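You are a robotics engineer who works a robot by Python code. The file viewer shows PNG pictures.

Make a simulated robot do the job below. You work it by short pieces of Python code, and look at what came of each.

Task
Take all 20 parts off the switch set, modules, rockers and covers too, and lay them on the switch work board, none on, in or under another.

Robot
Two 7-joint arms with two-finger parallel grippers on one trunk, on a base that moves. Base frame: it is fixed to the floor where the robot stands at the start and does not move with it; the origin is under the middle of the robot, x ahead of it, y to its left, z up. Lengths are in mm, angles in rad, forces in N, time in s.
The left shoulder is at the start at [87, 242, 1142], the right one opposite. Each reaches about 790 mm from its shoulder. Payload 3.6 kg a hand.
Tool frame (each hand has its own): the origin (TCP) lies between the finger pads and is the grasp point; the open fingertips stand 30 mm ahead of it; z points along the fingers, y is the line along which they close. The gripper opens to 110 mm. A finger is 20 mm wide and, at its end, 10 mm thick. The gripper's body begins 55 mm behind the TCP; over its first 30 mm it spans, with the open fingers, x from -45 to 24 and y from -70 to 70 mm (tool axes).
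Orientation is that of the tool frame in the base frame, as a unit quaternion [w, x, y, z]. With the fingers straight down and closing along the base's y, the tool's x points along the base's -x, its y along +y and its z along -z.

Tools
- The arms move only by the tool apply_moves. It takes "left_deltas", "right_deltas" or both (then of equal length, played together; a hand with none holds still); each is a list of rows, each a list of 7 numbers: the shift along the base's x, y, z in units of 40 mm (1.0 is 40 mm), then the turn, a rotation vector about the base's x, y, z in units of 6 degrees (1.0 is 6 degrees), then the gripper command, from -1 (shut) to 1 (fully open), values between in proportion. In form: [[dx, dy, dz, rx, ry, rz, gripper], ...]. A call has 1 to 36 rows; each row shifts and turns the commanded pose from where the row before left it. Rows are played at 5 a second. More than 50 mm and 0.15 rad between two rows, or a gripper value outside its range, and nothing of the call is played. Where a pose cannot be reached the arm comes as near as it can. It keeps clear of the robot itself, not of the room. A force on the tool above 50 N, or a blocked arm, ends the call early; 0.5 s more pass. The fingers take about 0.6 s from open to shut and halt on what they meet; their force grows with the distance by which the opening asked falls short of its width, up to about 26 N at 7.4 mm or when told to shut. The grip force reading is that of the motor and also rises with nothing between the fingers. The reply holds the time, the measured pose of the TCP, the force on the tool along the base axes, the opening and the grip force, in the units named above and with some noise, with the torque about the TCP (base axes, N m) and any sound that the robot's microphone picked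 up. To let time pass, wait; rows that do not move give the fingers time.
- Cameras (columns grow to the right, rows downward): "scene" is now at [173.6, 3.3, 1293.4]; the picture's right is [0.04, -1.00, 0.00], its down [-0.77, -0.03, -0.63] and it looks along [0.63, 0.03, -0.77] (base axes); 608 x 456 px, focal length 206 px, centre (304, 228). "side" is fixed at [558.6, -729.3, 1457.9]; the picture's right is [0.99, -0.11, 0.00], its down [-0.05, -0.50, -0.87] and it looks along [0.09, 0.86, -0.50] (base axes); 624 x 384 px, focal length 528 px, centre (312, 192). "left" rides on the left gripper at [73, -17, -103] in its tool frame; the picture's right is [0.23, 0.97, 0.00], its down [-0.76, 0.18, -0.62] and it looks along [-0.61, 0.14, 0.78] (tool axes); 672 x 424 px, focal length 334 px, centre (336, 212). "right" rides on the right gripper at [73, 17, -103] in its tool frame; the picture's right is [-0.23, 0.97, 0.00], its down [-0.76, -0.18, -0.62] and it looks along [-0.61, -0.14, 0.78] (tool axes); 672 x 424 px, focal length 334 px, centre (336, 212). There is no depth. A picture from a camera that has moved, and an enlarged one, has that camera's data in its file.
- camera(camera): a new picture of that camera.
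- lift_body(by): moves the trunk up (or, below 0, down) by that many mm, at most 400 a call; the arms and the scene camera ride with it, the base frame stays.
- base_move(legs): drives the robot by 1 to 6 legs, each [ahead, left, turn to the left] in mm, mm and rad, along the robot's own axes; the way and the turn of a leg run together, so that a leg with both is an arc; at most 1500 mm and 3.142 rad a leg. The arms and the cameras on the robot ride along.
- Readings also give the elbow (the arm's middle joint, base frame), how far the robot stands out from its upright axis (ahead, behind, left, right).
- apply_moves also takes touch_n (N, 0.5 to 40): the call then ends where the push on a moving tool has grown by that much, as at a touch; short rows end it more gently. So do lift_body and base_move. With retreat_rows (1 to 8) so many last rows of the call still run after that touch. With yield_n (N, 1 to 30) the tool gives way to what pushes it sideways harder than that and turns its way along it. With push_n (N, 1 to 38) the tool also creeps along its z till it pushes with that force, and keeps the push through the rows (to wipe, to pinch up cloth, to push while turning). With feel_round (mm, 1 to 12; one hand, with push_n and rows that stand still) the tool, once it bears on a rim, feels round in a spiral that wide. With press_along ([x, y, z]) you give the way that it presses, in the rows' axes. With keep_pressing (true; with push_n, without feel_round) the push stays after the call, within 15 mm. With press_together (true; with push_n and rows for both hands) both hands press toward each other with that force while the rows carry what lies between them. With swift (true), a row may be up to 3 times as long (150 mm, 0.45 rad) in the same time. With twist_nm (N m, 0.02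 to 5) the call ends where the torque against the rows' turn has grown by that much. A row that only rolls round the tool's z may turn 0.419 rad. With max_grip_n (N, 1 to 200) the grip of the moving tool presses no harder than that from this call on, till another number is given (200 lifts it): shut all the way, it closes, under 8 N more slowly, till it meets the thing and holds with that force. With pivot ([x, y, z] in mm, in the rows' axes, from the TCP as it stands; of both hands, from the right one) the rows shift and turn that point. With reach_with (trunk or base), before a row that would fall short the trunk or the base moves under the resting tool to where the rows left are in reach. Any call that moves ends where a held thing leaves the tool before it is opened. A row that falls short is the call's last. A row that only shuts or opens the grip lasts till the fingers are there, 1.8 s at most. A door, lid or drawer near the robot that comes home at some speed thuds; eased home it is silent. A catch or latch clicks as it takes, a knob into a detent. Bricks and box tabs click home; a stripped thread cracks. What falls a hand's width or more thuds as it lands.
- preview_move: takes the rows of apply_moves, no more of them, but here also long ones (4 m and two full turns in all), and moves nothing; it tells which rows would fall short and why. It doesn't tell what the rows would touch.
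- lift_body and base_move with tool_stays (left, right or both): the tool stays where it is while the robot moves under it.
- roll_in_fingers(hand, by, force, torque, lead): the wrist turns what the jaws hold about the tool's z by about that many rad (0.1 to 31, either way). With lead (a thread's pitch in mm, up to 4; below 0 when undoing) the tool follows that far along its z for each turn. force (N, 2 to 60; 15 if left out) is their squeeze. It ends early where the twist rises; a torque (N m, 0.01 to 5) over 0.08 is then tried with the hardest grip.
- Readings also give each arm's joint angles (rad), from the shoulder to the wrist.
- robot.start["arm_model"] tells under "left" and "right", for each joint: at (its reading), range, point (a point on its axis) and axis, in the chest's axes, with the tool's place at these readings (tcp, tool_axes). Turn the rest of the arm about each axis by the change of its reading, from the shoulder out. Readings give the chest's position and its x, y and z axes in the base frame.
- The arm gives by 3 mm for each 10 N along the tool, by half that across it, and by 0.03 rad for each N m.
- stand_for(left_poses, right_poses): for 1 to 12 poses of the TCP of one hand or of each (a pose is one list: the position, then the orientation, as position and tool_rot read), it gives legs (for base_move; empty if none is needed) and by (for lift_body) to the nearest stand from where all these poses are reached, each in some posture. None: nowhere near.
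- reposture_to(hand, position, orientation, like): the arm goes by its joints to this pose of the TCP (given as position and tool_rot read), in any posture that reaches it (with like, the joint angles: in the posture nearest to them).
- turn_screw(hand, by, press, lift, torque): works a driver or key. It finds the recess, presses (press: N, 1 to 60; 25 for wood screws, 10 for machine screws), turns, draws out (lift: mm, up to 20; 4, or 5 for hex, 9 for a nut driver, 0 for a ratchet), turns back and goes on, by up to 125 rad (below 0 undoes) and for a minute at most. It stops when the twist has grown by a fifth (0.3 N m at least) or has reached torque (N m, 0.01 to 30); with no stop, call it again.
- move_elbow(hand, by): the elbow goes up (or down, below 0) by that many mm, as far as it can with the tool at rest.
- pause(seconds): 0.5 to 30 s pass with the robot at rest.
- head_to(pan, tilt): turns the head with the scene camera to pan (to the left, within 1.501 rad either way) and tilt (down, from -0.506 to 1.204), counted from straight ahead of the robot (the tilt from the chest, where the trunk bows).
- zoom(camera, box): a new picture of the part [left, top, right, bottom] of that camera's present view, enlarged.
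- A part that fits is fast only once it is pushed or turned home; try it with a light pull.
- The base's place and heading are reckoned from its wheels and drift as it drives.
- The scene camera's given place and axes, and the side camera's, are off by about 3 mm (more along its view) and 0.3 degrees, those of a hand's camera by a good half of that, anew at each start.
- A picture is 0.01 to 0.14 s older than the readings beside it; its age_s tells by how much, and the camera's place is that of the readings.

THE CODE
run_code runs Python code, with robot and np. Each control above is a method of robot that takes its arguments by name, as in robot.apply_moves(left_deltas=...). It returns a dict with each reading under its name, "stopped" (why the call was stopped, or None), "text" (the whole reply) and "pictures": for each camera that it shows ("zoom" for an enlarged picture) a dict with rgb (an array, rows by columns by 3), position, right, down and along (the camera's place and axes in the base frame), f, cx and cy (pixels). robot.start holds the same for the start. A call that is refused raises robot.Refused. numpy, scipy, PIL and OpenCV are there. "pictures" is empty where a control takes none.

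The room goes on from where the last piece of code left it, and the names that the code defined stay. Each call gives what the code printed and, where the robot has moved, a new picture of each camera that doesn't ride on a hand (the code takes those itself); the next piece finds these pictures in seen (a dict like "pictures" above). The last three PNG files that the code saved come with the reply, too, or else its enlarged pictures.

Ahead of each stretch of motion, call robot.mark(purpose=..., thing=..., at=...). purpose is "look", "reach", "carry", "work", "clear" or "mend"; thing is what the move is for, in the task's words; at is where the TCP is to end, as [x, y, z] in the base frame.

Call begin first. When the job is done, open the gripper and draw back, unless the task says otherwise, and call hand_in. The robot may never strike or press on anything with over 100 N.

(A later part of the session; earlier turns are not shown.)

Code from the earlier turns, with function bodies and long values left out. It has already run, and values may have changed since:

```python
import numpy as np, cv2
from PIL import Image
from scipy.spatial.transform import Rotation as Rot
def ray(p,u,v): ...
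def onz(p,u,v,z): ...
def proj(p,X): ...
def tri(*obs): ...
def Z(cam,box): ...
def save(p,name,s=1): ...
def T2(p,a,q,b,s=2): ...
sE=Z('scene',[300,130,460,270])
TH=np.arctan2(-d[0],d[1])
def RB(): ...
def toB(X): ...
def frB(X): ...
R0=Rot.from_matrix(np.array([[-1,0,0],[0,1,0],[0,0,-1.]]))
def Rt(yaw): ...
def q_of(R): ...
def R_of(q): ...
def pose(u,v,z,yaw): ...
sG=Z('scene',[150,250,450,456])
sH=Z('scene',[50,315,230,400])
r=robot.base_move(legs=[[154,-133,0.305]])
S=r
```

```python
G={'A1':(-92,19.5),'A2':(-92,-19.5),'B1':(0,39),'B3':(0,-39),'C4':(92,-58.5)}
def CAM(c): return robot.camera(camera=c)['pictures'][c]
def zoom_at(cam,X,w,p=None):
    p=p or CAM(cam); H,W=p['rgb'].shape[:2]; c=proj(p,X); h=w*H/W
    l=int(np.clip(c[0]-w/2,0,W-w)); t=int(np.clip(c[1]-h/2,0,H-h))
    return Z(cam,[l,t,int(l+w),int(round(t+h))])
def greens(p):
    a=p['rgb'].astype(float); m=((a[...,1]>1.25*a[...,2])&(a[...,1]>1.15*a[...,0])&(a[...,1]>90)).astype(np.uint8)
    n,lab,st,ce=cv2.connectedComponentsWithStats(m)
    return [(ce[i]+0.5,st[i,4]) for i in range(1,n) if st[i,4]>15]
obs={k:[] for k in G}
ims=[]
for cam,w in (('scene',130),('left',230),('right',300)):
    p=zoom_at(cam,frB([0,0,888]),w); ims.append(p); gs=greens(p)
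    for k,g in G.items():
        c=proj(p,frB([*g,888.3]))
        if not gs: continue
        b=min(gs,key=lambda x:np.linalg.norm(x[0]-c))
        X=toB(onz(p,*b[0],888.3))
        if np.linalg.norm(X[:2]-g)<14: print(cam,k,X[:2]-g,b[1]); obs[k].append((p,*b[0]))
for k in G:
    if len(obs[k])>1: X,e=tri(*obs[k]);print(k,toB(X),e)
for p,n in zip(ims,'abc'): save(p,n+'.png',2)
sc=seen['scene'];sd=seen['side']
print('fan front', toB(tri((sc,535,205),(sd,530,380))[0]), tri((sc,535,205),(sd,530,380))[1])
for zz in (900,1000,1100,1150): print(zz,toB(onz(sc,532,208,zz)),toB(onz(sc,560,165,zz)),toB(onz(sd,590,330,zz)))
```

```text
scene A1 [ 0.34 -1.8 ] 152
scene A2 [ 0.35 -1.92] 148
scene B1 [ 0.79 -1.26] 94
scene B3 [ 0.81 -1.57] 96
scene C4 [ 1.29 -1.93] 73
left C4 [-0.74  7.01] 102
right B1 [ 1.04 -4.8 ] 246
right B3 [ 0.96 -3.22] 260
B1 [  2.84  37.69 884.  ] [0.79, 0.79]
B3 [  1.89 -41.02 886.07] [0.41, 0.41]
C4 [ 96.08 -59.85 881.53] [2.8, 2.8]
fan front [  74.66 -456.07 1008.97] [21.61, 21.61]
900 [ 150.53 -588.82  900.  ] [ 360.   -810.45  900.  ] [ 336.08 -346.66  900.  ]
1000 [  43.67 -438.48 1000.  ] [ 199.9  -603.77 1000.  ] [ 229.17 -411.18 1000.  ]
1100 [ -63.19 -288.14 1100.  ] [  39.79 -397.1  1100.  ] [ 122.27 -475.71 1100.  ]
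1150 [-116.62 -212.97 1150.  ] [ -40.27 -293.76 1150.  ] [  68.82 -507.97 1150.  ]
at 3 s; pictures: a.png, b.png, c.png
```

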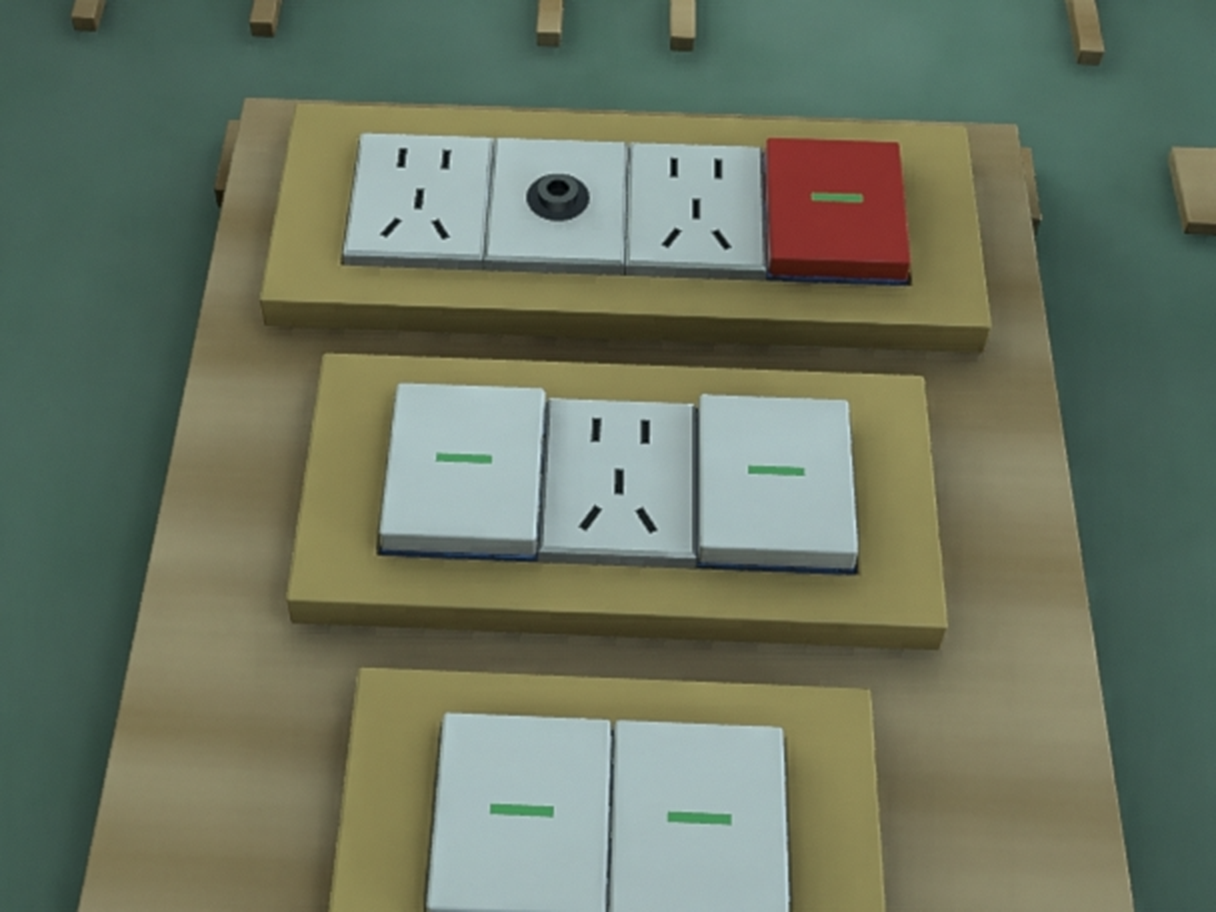

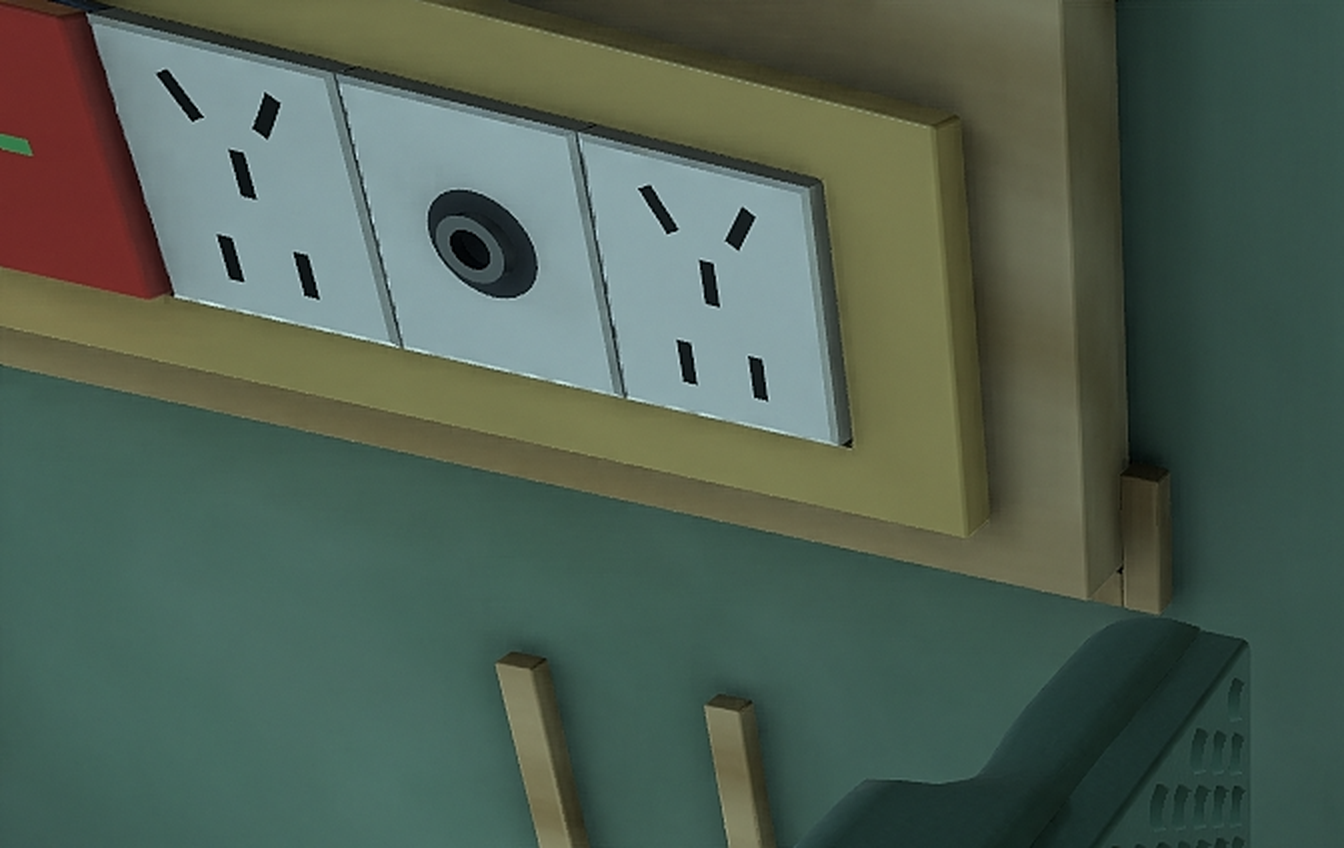

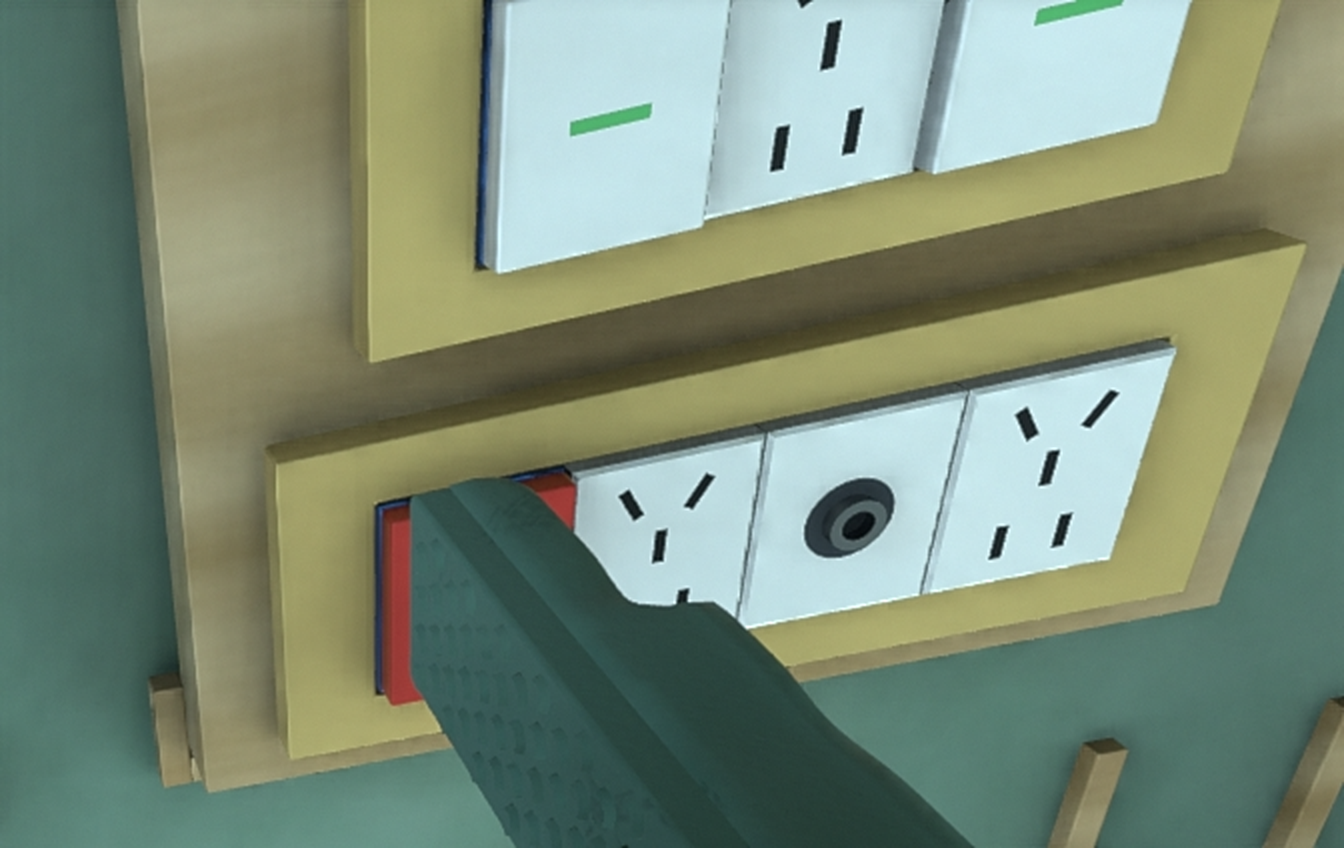

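```python
O=frB([1.5,-1.8,0])
def upd(r):
    global S
    S={**S,**{k:v for k,v in r.items()}}; return r
def cur(h): return toB(S[h+'_position']),R_of(S[h+'_tool_rot'])
GW={'left':110.,'right':110.}
def gcmd(w): return float(np.clip(w/55-1,-1,1))
def smooth_path(pts,rad=25):
    pts=[np.array(p,float) for p in pts]; out=[pts[0]]
    for i in range(1,len(pts)-1):
        a,b,c=pts[i-1],pts[i],pts[i+1]; la=np.linalg.norm(a-b); lc=np.linalg.norm(c-b)
        if la<1e-6 or lc<1e-6: out.append(b); continue
        r1=min(rad,la*.5); r2=min(rad,lc*.5)
        p=b+(a-b)/la*r1; q=b+(c-b)/lc*r2
        for t in np.linspace(0,1,9): out.append((1-t)**2*p+2*t*(1-t)*b+t*t*q)
    out.append(pts[-1]); out=np.array(out)
    s=np.r_[0,np.cumsum(np.linalg.norm(np.diff(out,axis=0),axis=1))]
    return out,s
def mkrows(h,pts,R=None,w=None,step=40,n=None,rad=25,rot_by=1.0,w_from=0.,w_by=0.8,v0=0.35,v1=0.25,start=None):
    p0,Rc=start or cur(h)
    out,s=smooth_path([p0]+list(pts),rad); L=s[-1]
    rv=(R*Rc.inv()).as_rotvec() if R is not None else np.zeros(3)
    def prof(n):
        i=np.arange(n); v=np.minimum(1,np.minimum(v0+0.35*i,v1+0.3*(n-1-i))); return v
    if n is None:
        n=1
        while prof(n).sum()*step<L or np.linalg.norm(rv)/max(1,int(n*rot_by))>0.14: n+=1
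    v=prof(n); f=np.r_[0,np.cumsum(v)/v.sum()]
    X=np.array([np.interp(f*L,s,out[:,k]) for k in range(3)]).T
    nr=max(1,int(n*rot_by)); w0=GW[h]; w=w0 if w is None else w
    rows=[]
    for i in range(n):
        d=RB()@(X[i+1]-X[i]); t=np.clip(((i+1)/n-w_from)/max(1e-6,w_by-w_from),0,1)
        rows.append([*map(float,d/40),*map(float,(rv/nr if i<nr else 0*rv)/np.radians(6)),gcmd(w0+(w-w0)*t)])
    return rows
def st(h,r=None):
    p,R=cur(h); F=RB().T@np.array(S[h+'_wrist_force'])
    e=np.degrees((Rot.from_euler('z',-TH)*R*R0.inv()).as_euler('zyx'))
    extra='' if r is None else ' | '.join(l for l in r['text'].split('\n') if not l.startswith(('time_s','left_','right_','trunk travel','robot x','stands out','chest ','head pan')))
    print(h,'t',S['time_s'],'p',p,'ypr',e,'F',F,'w',S[h+'_grip_width'],'gf',S[h+'_gripper_force'],extra)
def play(h,rows,**kw):
    r=upd(robot.apply_moves(**{h+'_deltas':rows},**kw)); GW[h]=(rows[-1][6]+1)*55; st(h,r); return r
def go(h,pts,R=None,w=None,kw={},**k): return play(h,mkrows(h,pts,R,w,**k),**kw)
def mark(pu,th,X): robot.mark(purpose=pu,thing=th,at=[round(float(a),1) for a in frB(X)])
for h,pts in (('right',[(-92,-20,960)]),('left',[(-92,0,960)])):
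    for y in (90,-90):
        if h=='left': pts=[(-92,100,960)]
        r=robot.preview_move(**{h+'_deltas':mkrows(h,pts,Rt(y),60)});print(h,y,r['text'])
```

```text
right 90 right hand would fall short: row 10, 11, 12 (row 10: joint 7 at its end (1 is at the shoulder); short by 19.0 mm and 0.157 rad; another posture of the arm reaches the last pose; with reach_with the robot looks for a place from which the rows are in reach)
right -90 every row is in reach
left 90 every row is in reach
left -90 every row is in reach
at 3 s; pictures: scene, side
```

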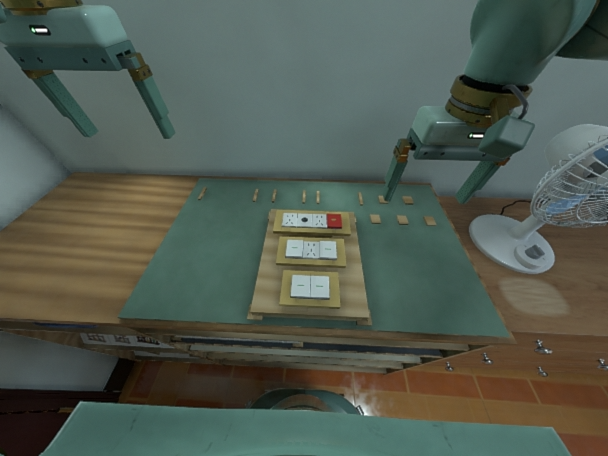

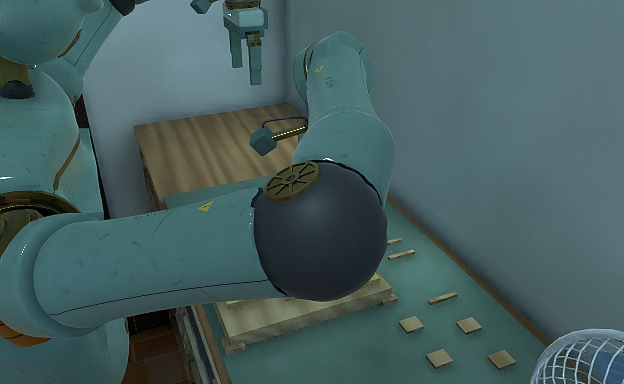

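```python
def tour(h,yaw,pts):
    p,R=cur(h); rows=[]
    rv=(Rt(yaw)*R.inv()).as_rotvec()
    for i,X in enumerate(pts):
        d=RB()@(np.array(X)-p);p=np.array(X,float)
        rows.append([*map(float,d/40),*map(float,(rv if i==0 else 0*rv)/np.radians(6)),0.])
    print(h,yaw,robot.preview_move(**{h+'_deltas':rows})['text'])
tour('right',-90,[(-92,-20,910),(92,-58,910),(92,58,900),(92,58,960),(90,-160,870),(90,-350,870),(-120,-350,870),(-120,-160,870),(-120,-160,960),(-92,20,900),(141,-184,876),(226,-223,876),(226,-84,876)])
for y in (90,-90): tour('left',y,[(-92,0,900),(92,0,900),(92,0,960),(160,265,950),(160,265,870),(-112,330,870),(-112,195,870),(-112,195,960),(-92,0,900),(226,271,876),(226,76,876)])
```

```text
right -90 right hand would fall short: row 13 (row 13: the arm is stretched; short by 11.0 mm and 0.0 rad; the last pose is in reach with the trunk moved by -150.0 mm; with reach_with the robot looks for a place from which the rows are in reach)
left 90 left hand would fall short: row 7, 8, 9, 10, 11 (row 7: joint 3, 7 at its end (1 is at the shoulder); short by 133.0 mm and 0.0 rad; the last pose is in reach with the trunk moved by -150.0 mm; with reach_with the robot looks for a place from which the rows are in reach)
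left -90 left hand would fall short: row 11 (row 11: the arm is stretched; short by 39.0 mm and 0.0 rad; the last pose is in reach with the trunk moved by -150.0 mm; with reach_with the robot looks for a place from which the rows are in reach)
at 3 s; pictures: scene, side
```

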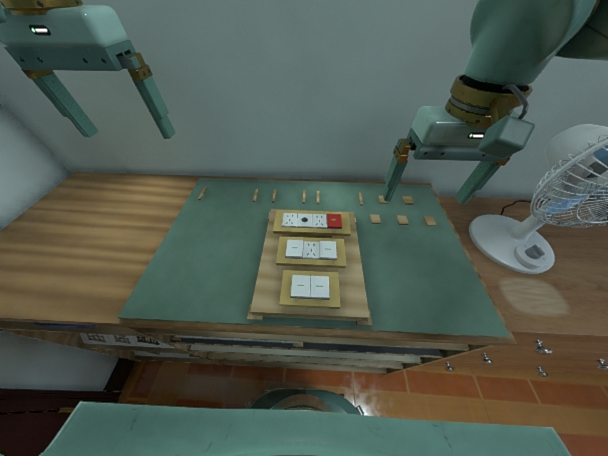

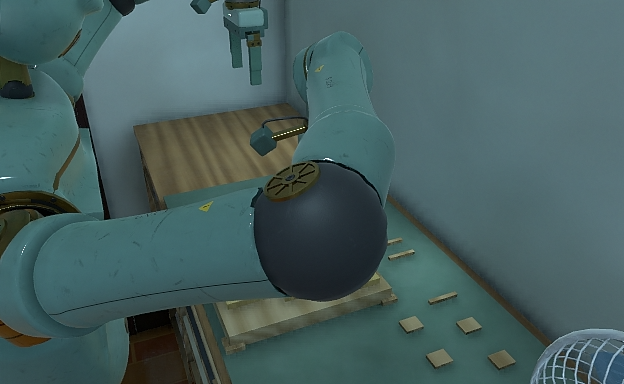

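```python
RW=Rt(-90)
hr0=ims[2];hl0=ims[1];sc1=ims[0]
mark('reach','rocker',(0,-39,911))
go('right',[(0,-45,985),(0,-39,940)],RW,58,rot_by=0.93)
hr1=CAM('right');save(hr1,'a.png',2)
sc2=zoom_at('scene',frB([0,-20,890]),102);save(sc2,'b.png',2)
print(S['right_joint angles'],toB(S['right_elbow']))
for c,a in greens(hr1): print(c,a,toB(onz(hr1,*c,888.3)),toB(onz(hr1,*c,885)))
```

```text
right t 5.6 p [ -1.43 -38.8  942.3 ] ypr [-90.01   0.14   0.18] F [ 0.18  0.26 -0.2 ] w 57.0 gf 0.1 right joints allow a turn about the tool's z of: [4.014, -2.443]
[1.82, 0.36, -1.676, 1.848, -2.087, 1.777, -0.634] [ -55.58 -321.99 1158.3 ]
[107.96  61.53] 146 [-90.83  16.31 888.3 ] [-93.08  15.97 885.  ]
[520.69 132.02] 113 [ 90.43 -60.4  888.3 ] [ 91.98 -62.34 885.  ]
[337.07 135.38] 65 [ -0.09 -41.14 888.3 ] [ -0.44 -42.68 885.  ]
[156.07 139.12] 84 [-90.81 -22.09 888.3 ] [-93.07 -23.23 885.  ]
at 6 s; pictures: scene, side, a.png, b.png
```

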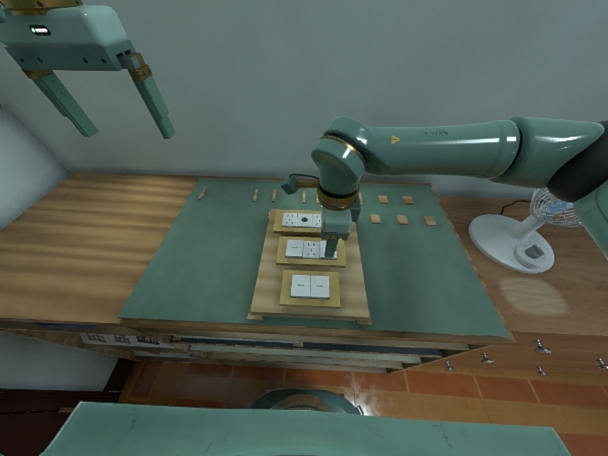

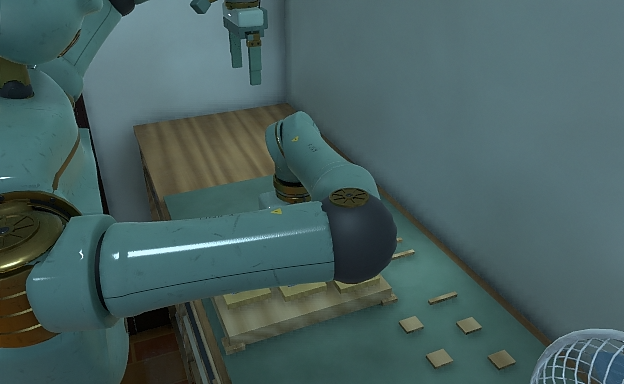

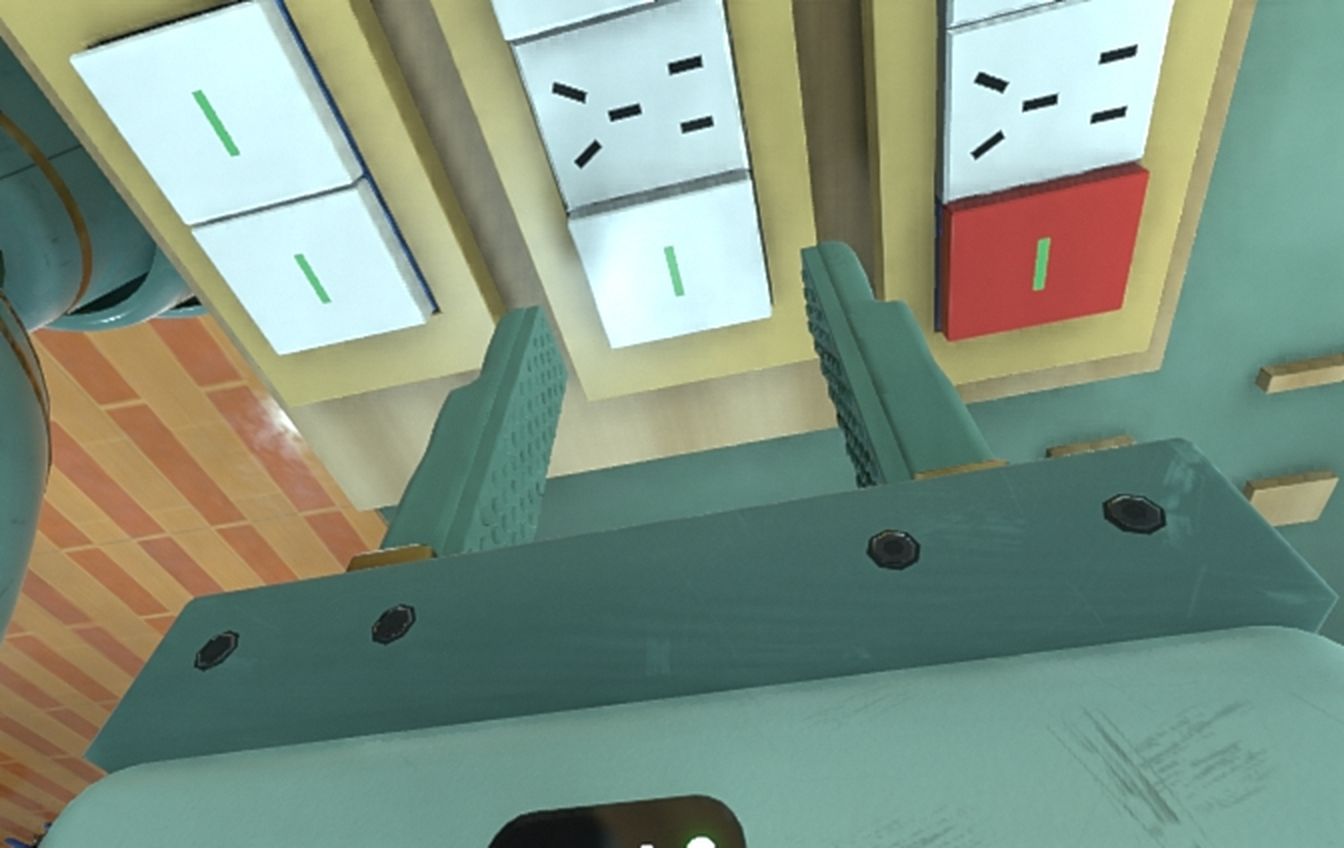

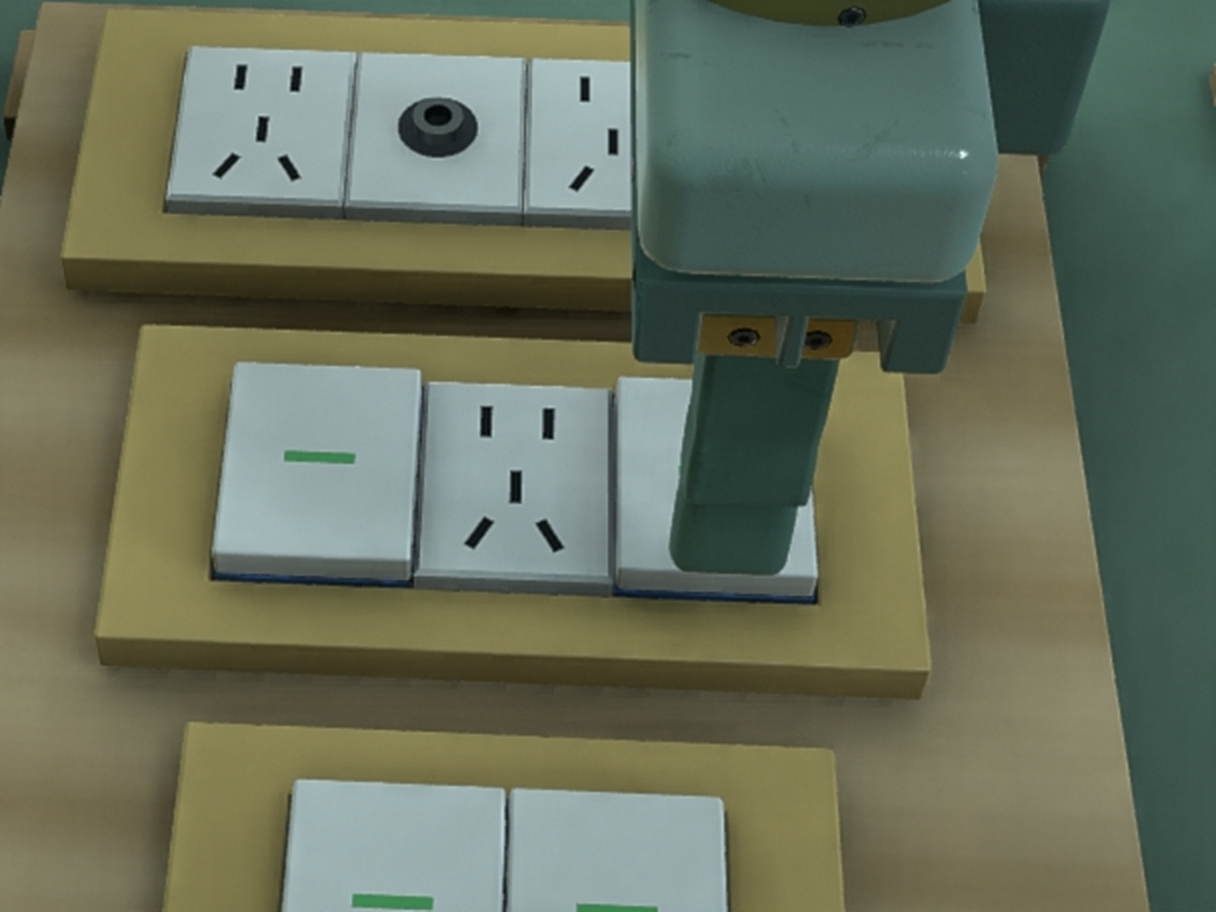

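```python
r=upd(robot.camera(camera='right'));hr1=r['pictures']['right'];print(r['text']);st('right')
zt=Z('right',[235,100,455,239])
def tipsB(h,w=None):
    p=np.array(S[h+'_position']);R=R_of(S[h+'_tool_rot']);w=w or S[h+'_grip_width']
    return [p+R.apply([x,s*(w/2+t),30]) for s in(-1,1) for x,t in((10,0),(-10,0),(-10,10),(10,10))]
def draw(p,Xs,name,s=2):
    im=cv2.resize(np.asarray(p['rgb']).astype(np.uint8),None,fx=s,fy=s,interpolation=cv2.INTER_CUBIC)
    for X in Xs:
        c=proj(p,X)*s;cv2.circle(im,(int(c[0]),int(c[1])),3,(255,0,255),-1)
    Image.fromarray(im).save(name)
draw(zt,tipsB('right'),'a.png')
```

```text
taken
right t 5.6 p [ -1.43 -38.8  942.3 ] ypr [-90.01   0.14   0.18] F [ 0.18  0.26 -0.2 ] w 57.0 gf 0.1
at 6 s; pictures: a.png
```

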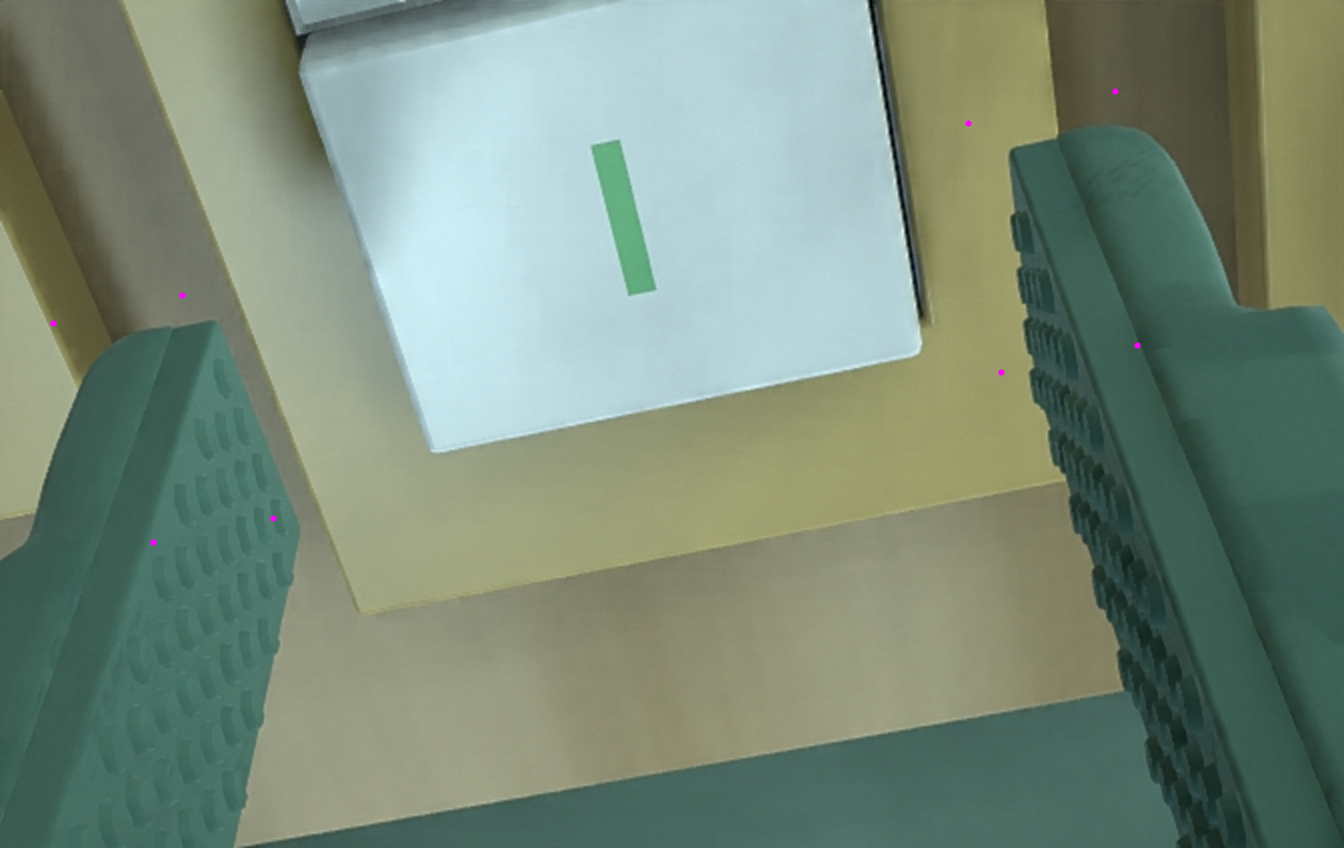

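```python
tb=tipsB('right')
for a in [(216,320),(301,527),(1009,150)]:
    X=toB(onz(zt,a[0]/2,a[1]/2,tb[0][2]));print(X-cur('right')[0])
O=frB([-2.4,-1.8,0])
go('right',[(0,-39,917)],RW,step=25)
r=go('right',[(0,-39,903)],RW,n=7,v0=1,v1=1,kw=dict(touch_n=2.5))
save(CAM('right'),'a.png',2)
```

```text
[-26.9    7.66 -29.9 ]
[-26.71 -11.07 -29.9 ]
[ 30.92   7.64 -29.9 ]
right t 6.7 p [ -0.1  -38.76 915.4 ] ypr [-90.01   0.17  -0.55] F [-0.02 -0.41  0.  ] w 57.0 gf 0.1 right joints allow a turn about the tool's z of: [4.014, -2.443]
right t 8.3 p [  0.23 -38.34 910.1 ] ypr [-90.01   0.    -0.  ] F [-1.1 -0.5  1.5] w 56.6 gf 0.1 right joints allow a turn about the tool's z of: [4.014, -2.443] | stopped in row 6 (right hand): the force on the tool changed by as much as was asked; the commanded pose now lies on the row's line, as far along as the tool got
at 8 s; pictures: scene, side, a.png
```

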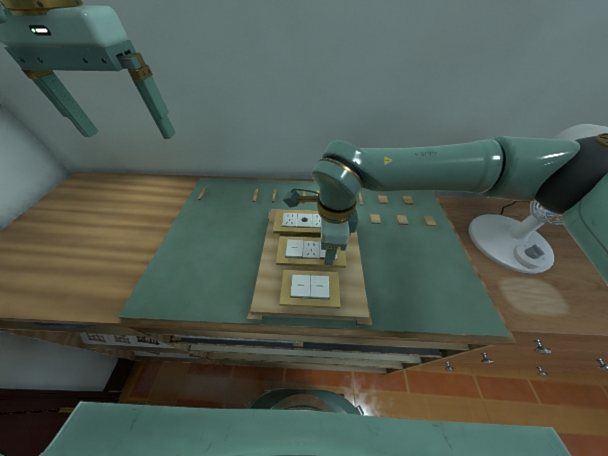

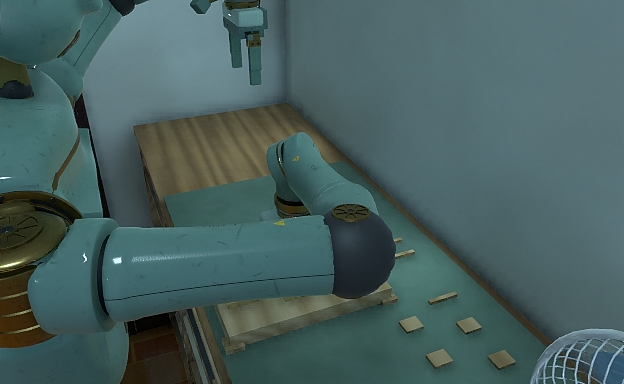

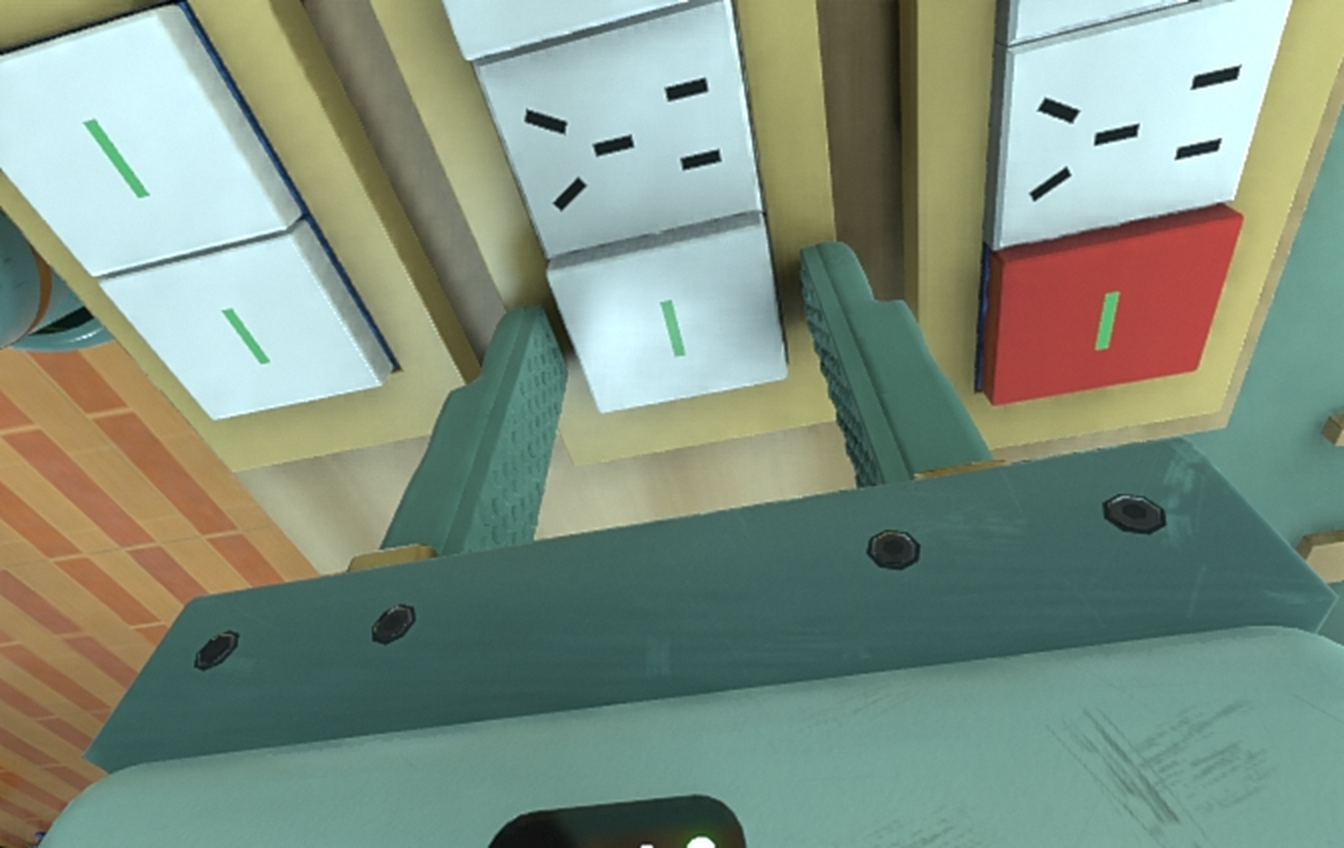

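```python
CMD={}
def meas(h): return toB(S[h+'_position']),R_of(S[h+'_tool_rot'])
CMD['right']=(np.array([0.2,-38.6,909.8]),RW);CMD['left']=meas('left')
def cur(h): return CMD[h]
def st(h,r=None):
    p,R=meas(h); F=RB().T@np.array(S[h+'_wrist_force'])
    e=np.degrees((Rot.from_euler('z',-TH)*R*R0.inv()).as_euler('zyx'))
    extra='' if r is None else ' | '.join(l for l in r['text'].split('\n') if not l.startswith(('time_s','left_','right_','trunk travel','robot x','stands out','chest ','head pan','right joints allow','left joints allow')))
    print(h,'t',S['time_s'],'p',p.round(1),'ypr',e.round(1),'F',F.round(1),'w',S[h+'_grip_width'],'gf',S[h+'_gripper_force'],extra)
def play2(d,**kw):
    r=upd(robot.apply_moves(**{h+'_deltas':rows for h,rows in d.items()},**kw))
    for h,rows in d.items():
        GW[h]=(rows[-1][6]+1)*55; p,R=CMD[h]
        for row in rows:
            p=p+RB().T@np.array(row[:3])*40; R=Rot.from_rotvec(np.array(row[3:6])*np.radians(6))*R
        if r['stopped']:
            pm,Rm=meas(h); p=pm
            if (Rm*R.inv()).magnitude()>0.02: R=Rm
        CMD[h]=(p,R); st(h,r)
    return r
def play(h,rows,**kw): return play2({h:rows},**kw)
def grip(h,w,**kw): return play(h,[[0,0,0,0,0,0,gcmd(w)]],**kw)
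go('right',[(0,-39,911.2)],RW,n=1)
grip('right',0)
b0=Z('scene',[240,235,380,340])
mark('work','rocker',(0,-39,925))
go('right',[(0,-39,914.2)],RW,n=3,v0=1,v1=1)
b1=Z('scene',[240,235,380,340]);save(np.hstack([b0['rgb'],b1['rgb']]),'b.png',1.3)
save(CAM('right'),'a.png',2)
```

```text
right t 9.0 p [ -0.6 -38.2 911. ] ypr [-90.    0.2   0. ] F [ 0.2 -0.8  1.1] w 57.2 gf 0.1 
right t 9.9 p [  0.  -38.  910.9] ypr [-90.   0.  -0.] F [-0.8  0.   0.2] w 45.2 gf 25.9 heard: pop
right t 10.7 p [ -0.3 -38.5 913.2] ypr [-90.   0.  -0.] F [-0.6  0.1 -0.2] w 45.2 gf 25.6
at 11 s; pictures: scene, side, b.png, a.png
```

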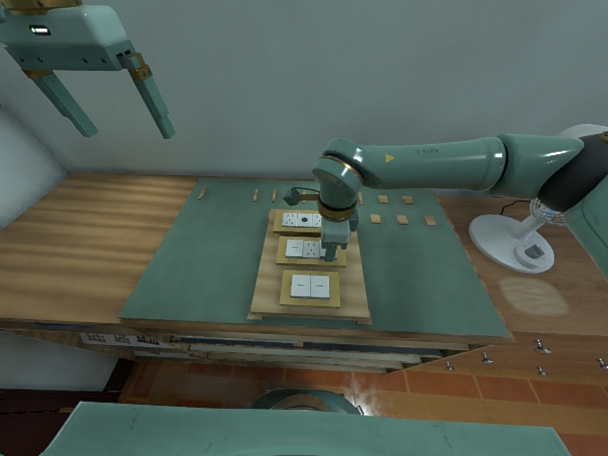

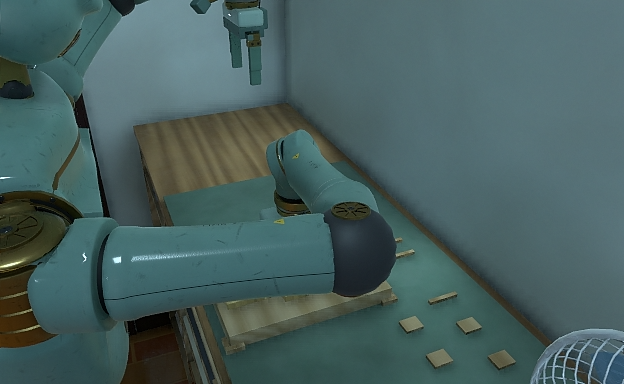

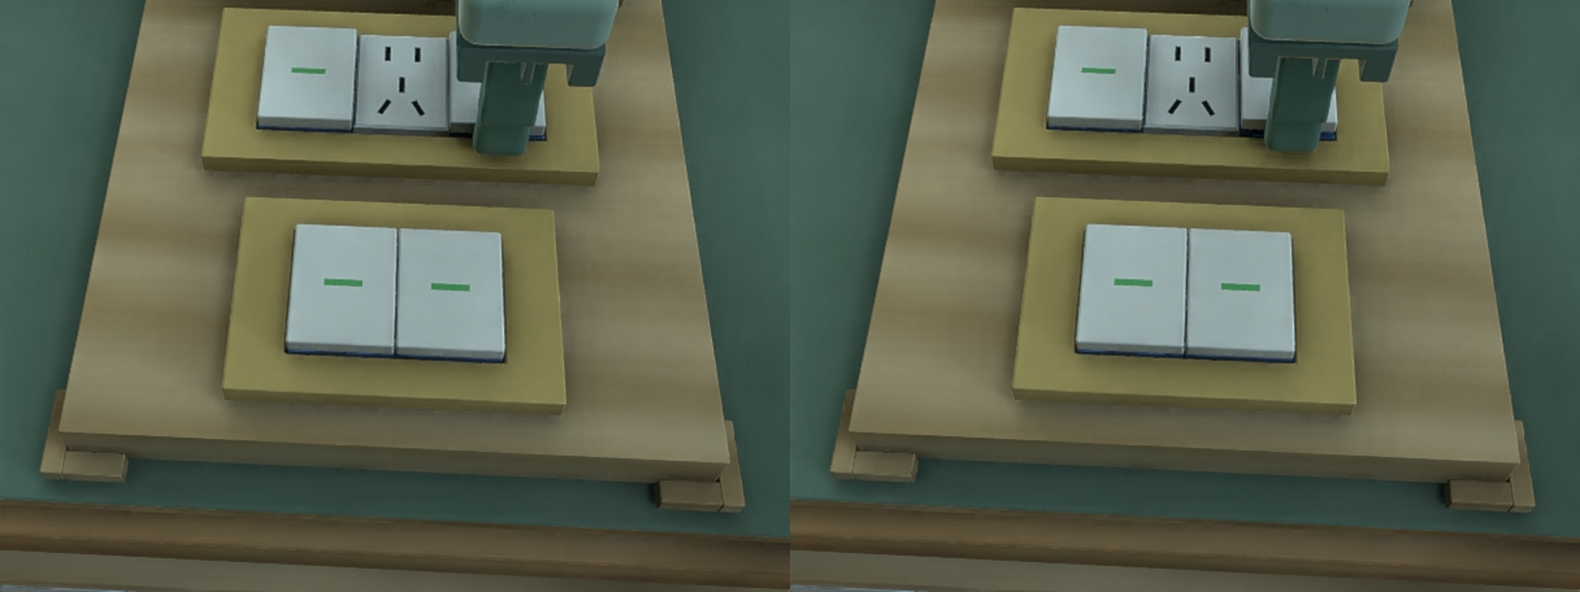

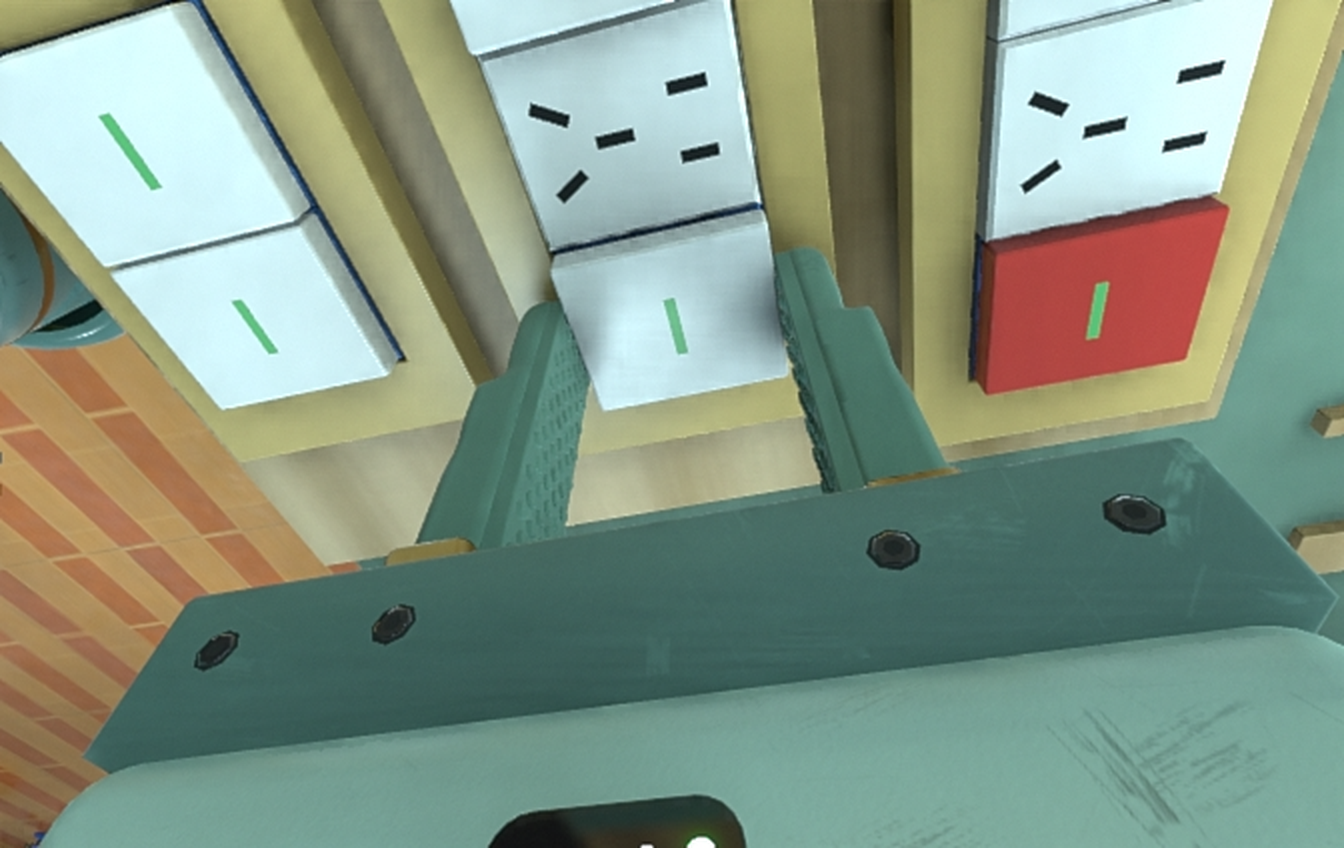

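```python
mark('carry','rocker',(85,-162,871))
go('right',[(0,-39,945),(85,-162,940),(85,-162,886)],RW,step=32,rad=22,v0=0.25)
print(toB(S['right_elbow']))
r=go('right',[(85,-162,864)],RW,n=7,v0=1,v1=1,kw=dict(touch_n=2.5))
save(CAM('right'),'a.png',2)
save(zoom_at('scene',frB([40,-100,860]),130),'b.png',2)
save(zoom_at('side',frB([85,-162,850]),130),'c.png',2)
```

```text
right t 13.8 p [  83.4 -161.7  886.6] ypr [-89.9  -0.2  -0. ] F [ 0.6 -0.1 -0.1] w 45.2 gf 25.5 
[ -82.01 -393.12 1135.5 ]
right t 15.8 p [  83.  -162.4  869.9] ypr [-89.9  -0.1   0.1] F [ 0.4  0.3 -0.3] w 45.2 gf 26.4 stopped in row 7 (right hand): the force on the tool changed by as much as was asked; the commanded pose now lies on the row's line, as far along as the tool got
at 16 s; pictures: scene, side, a.png, b.png, c.png
```

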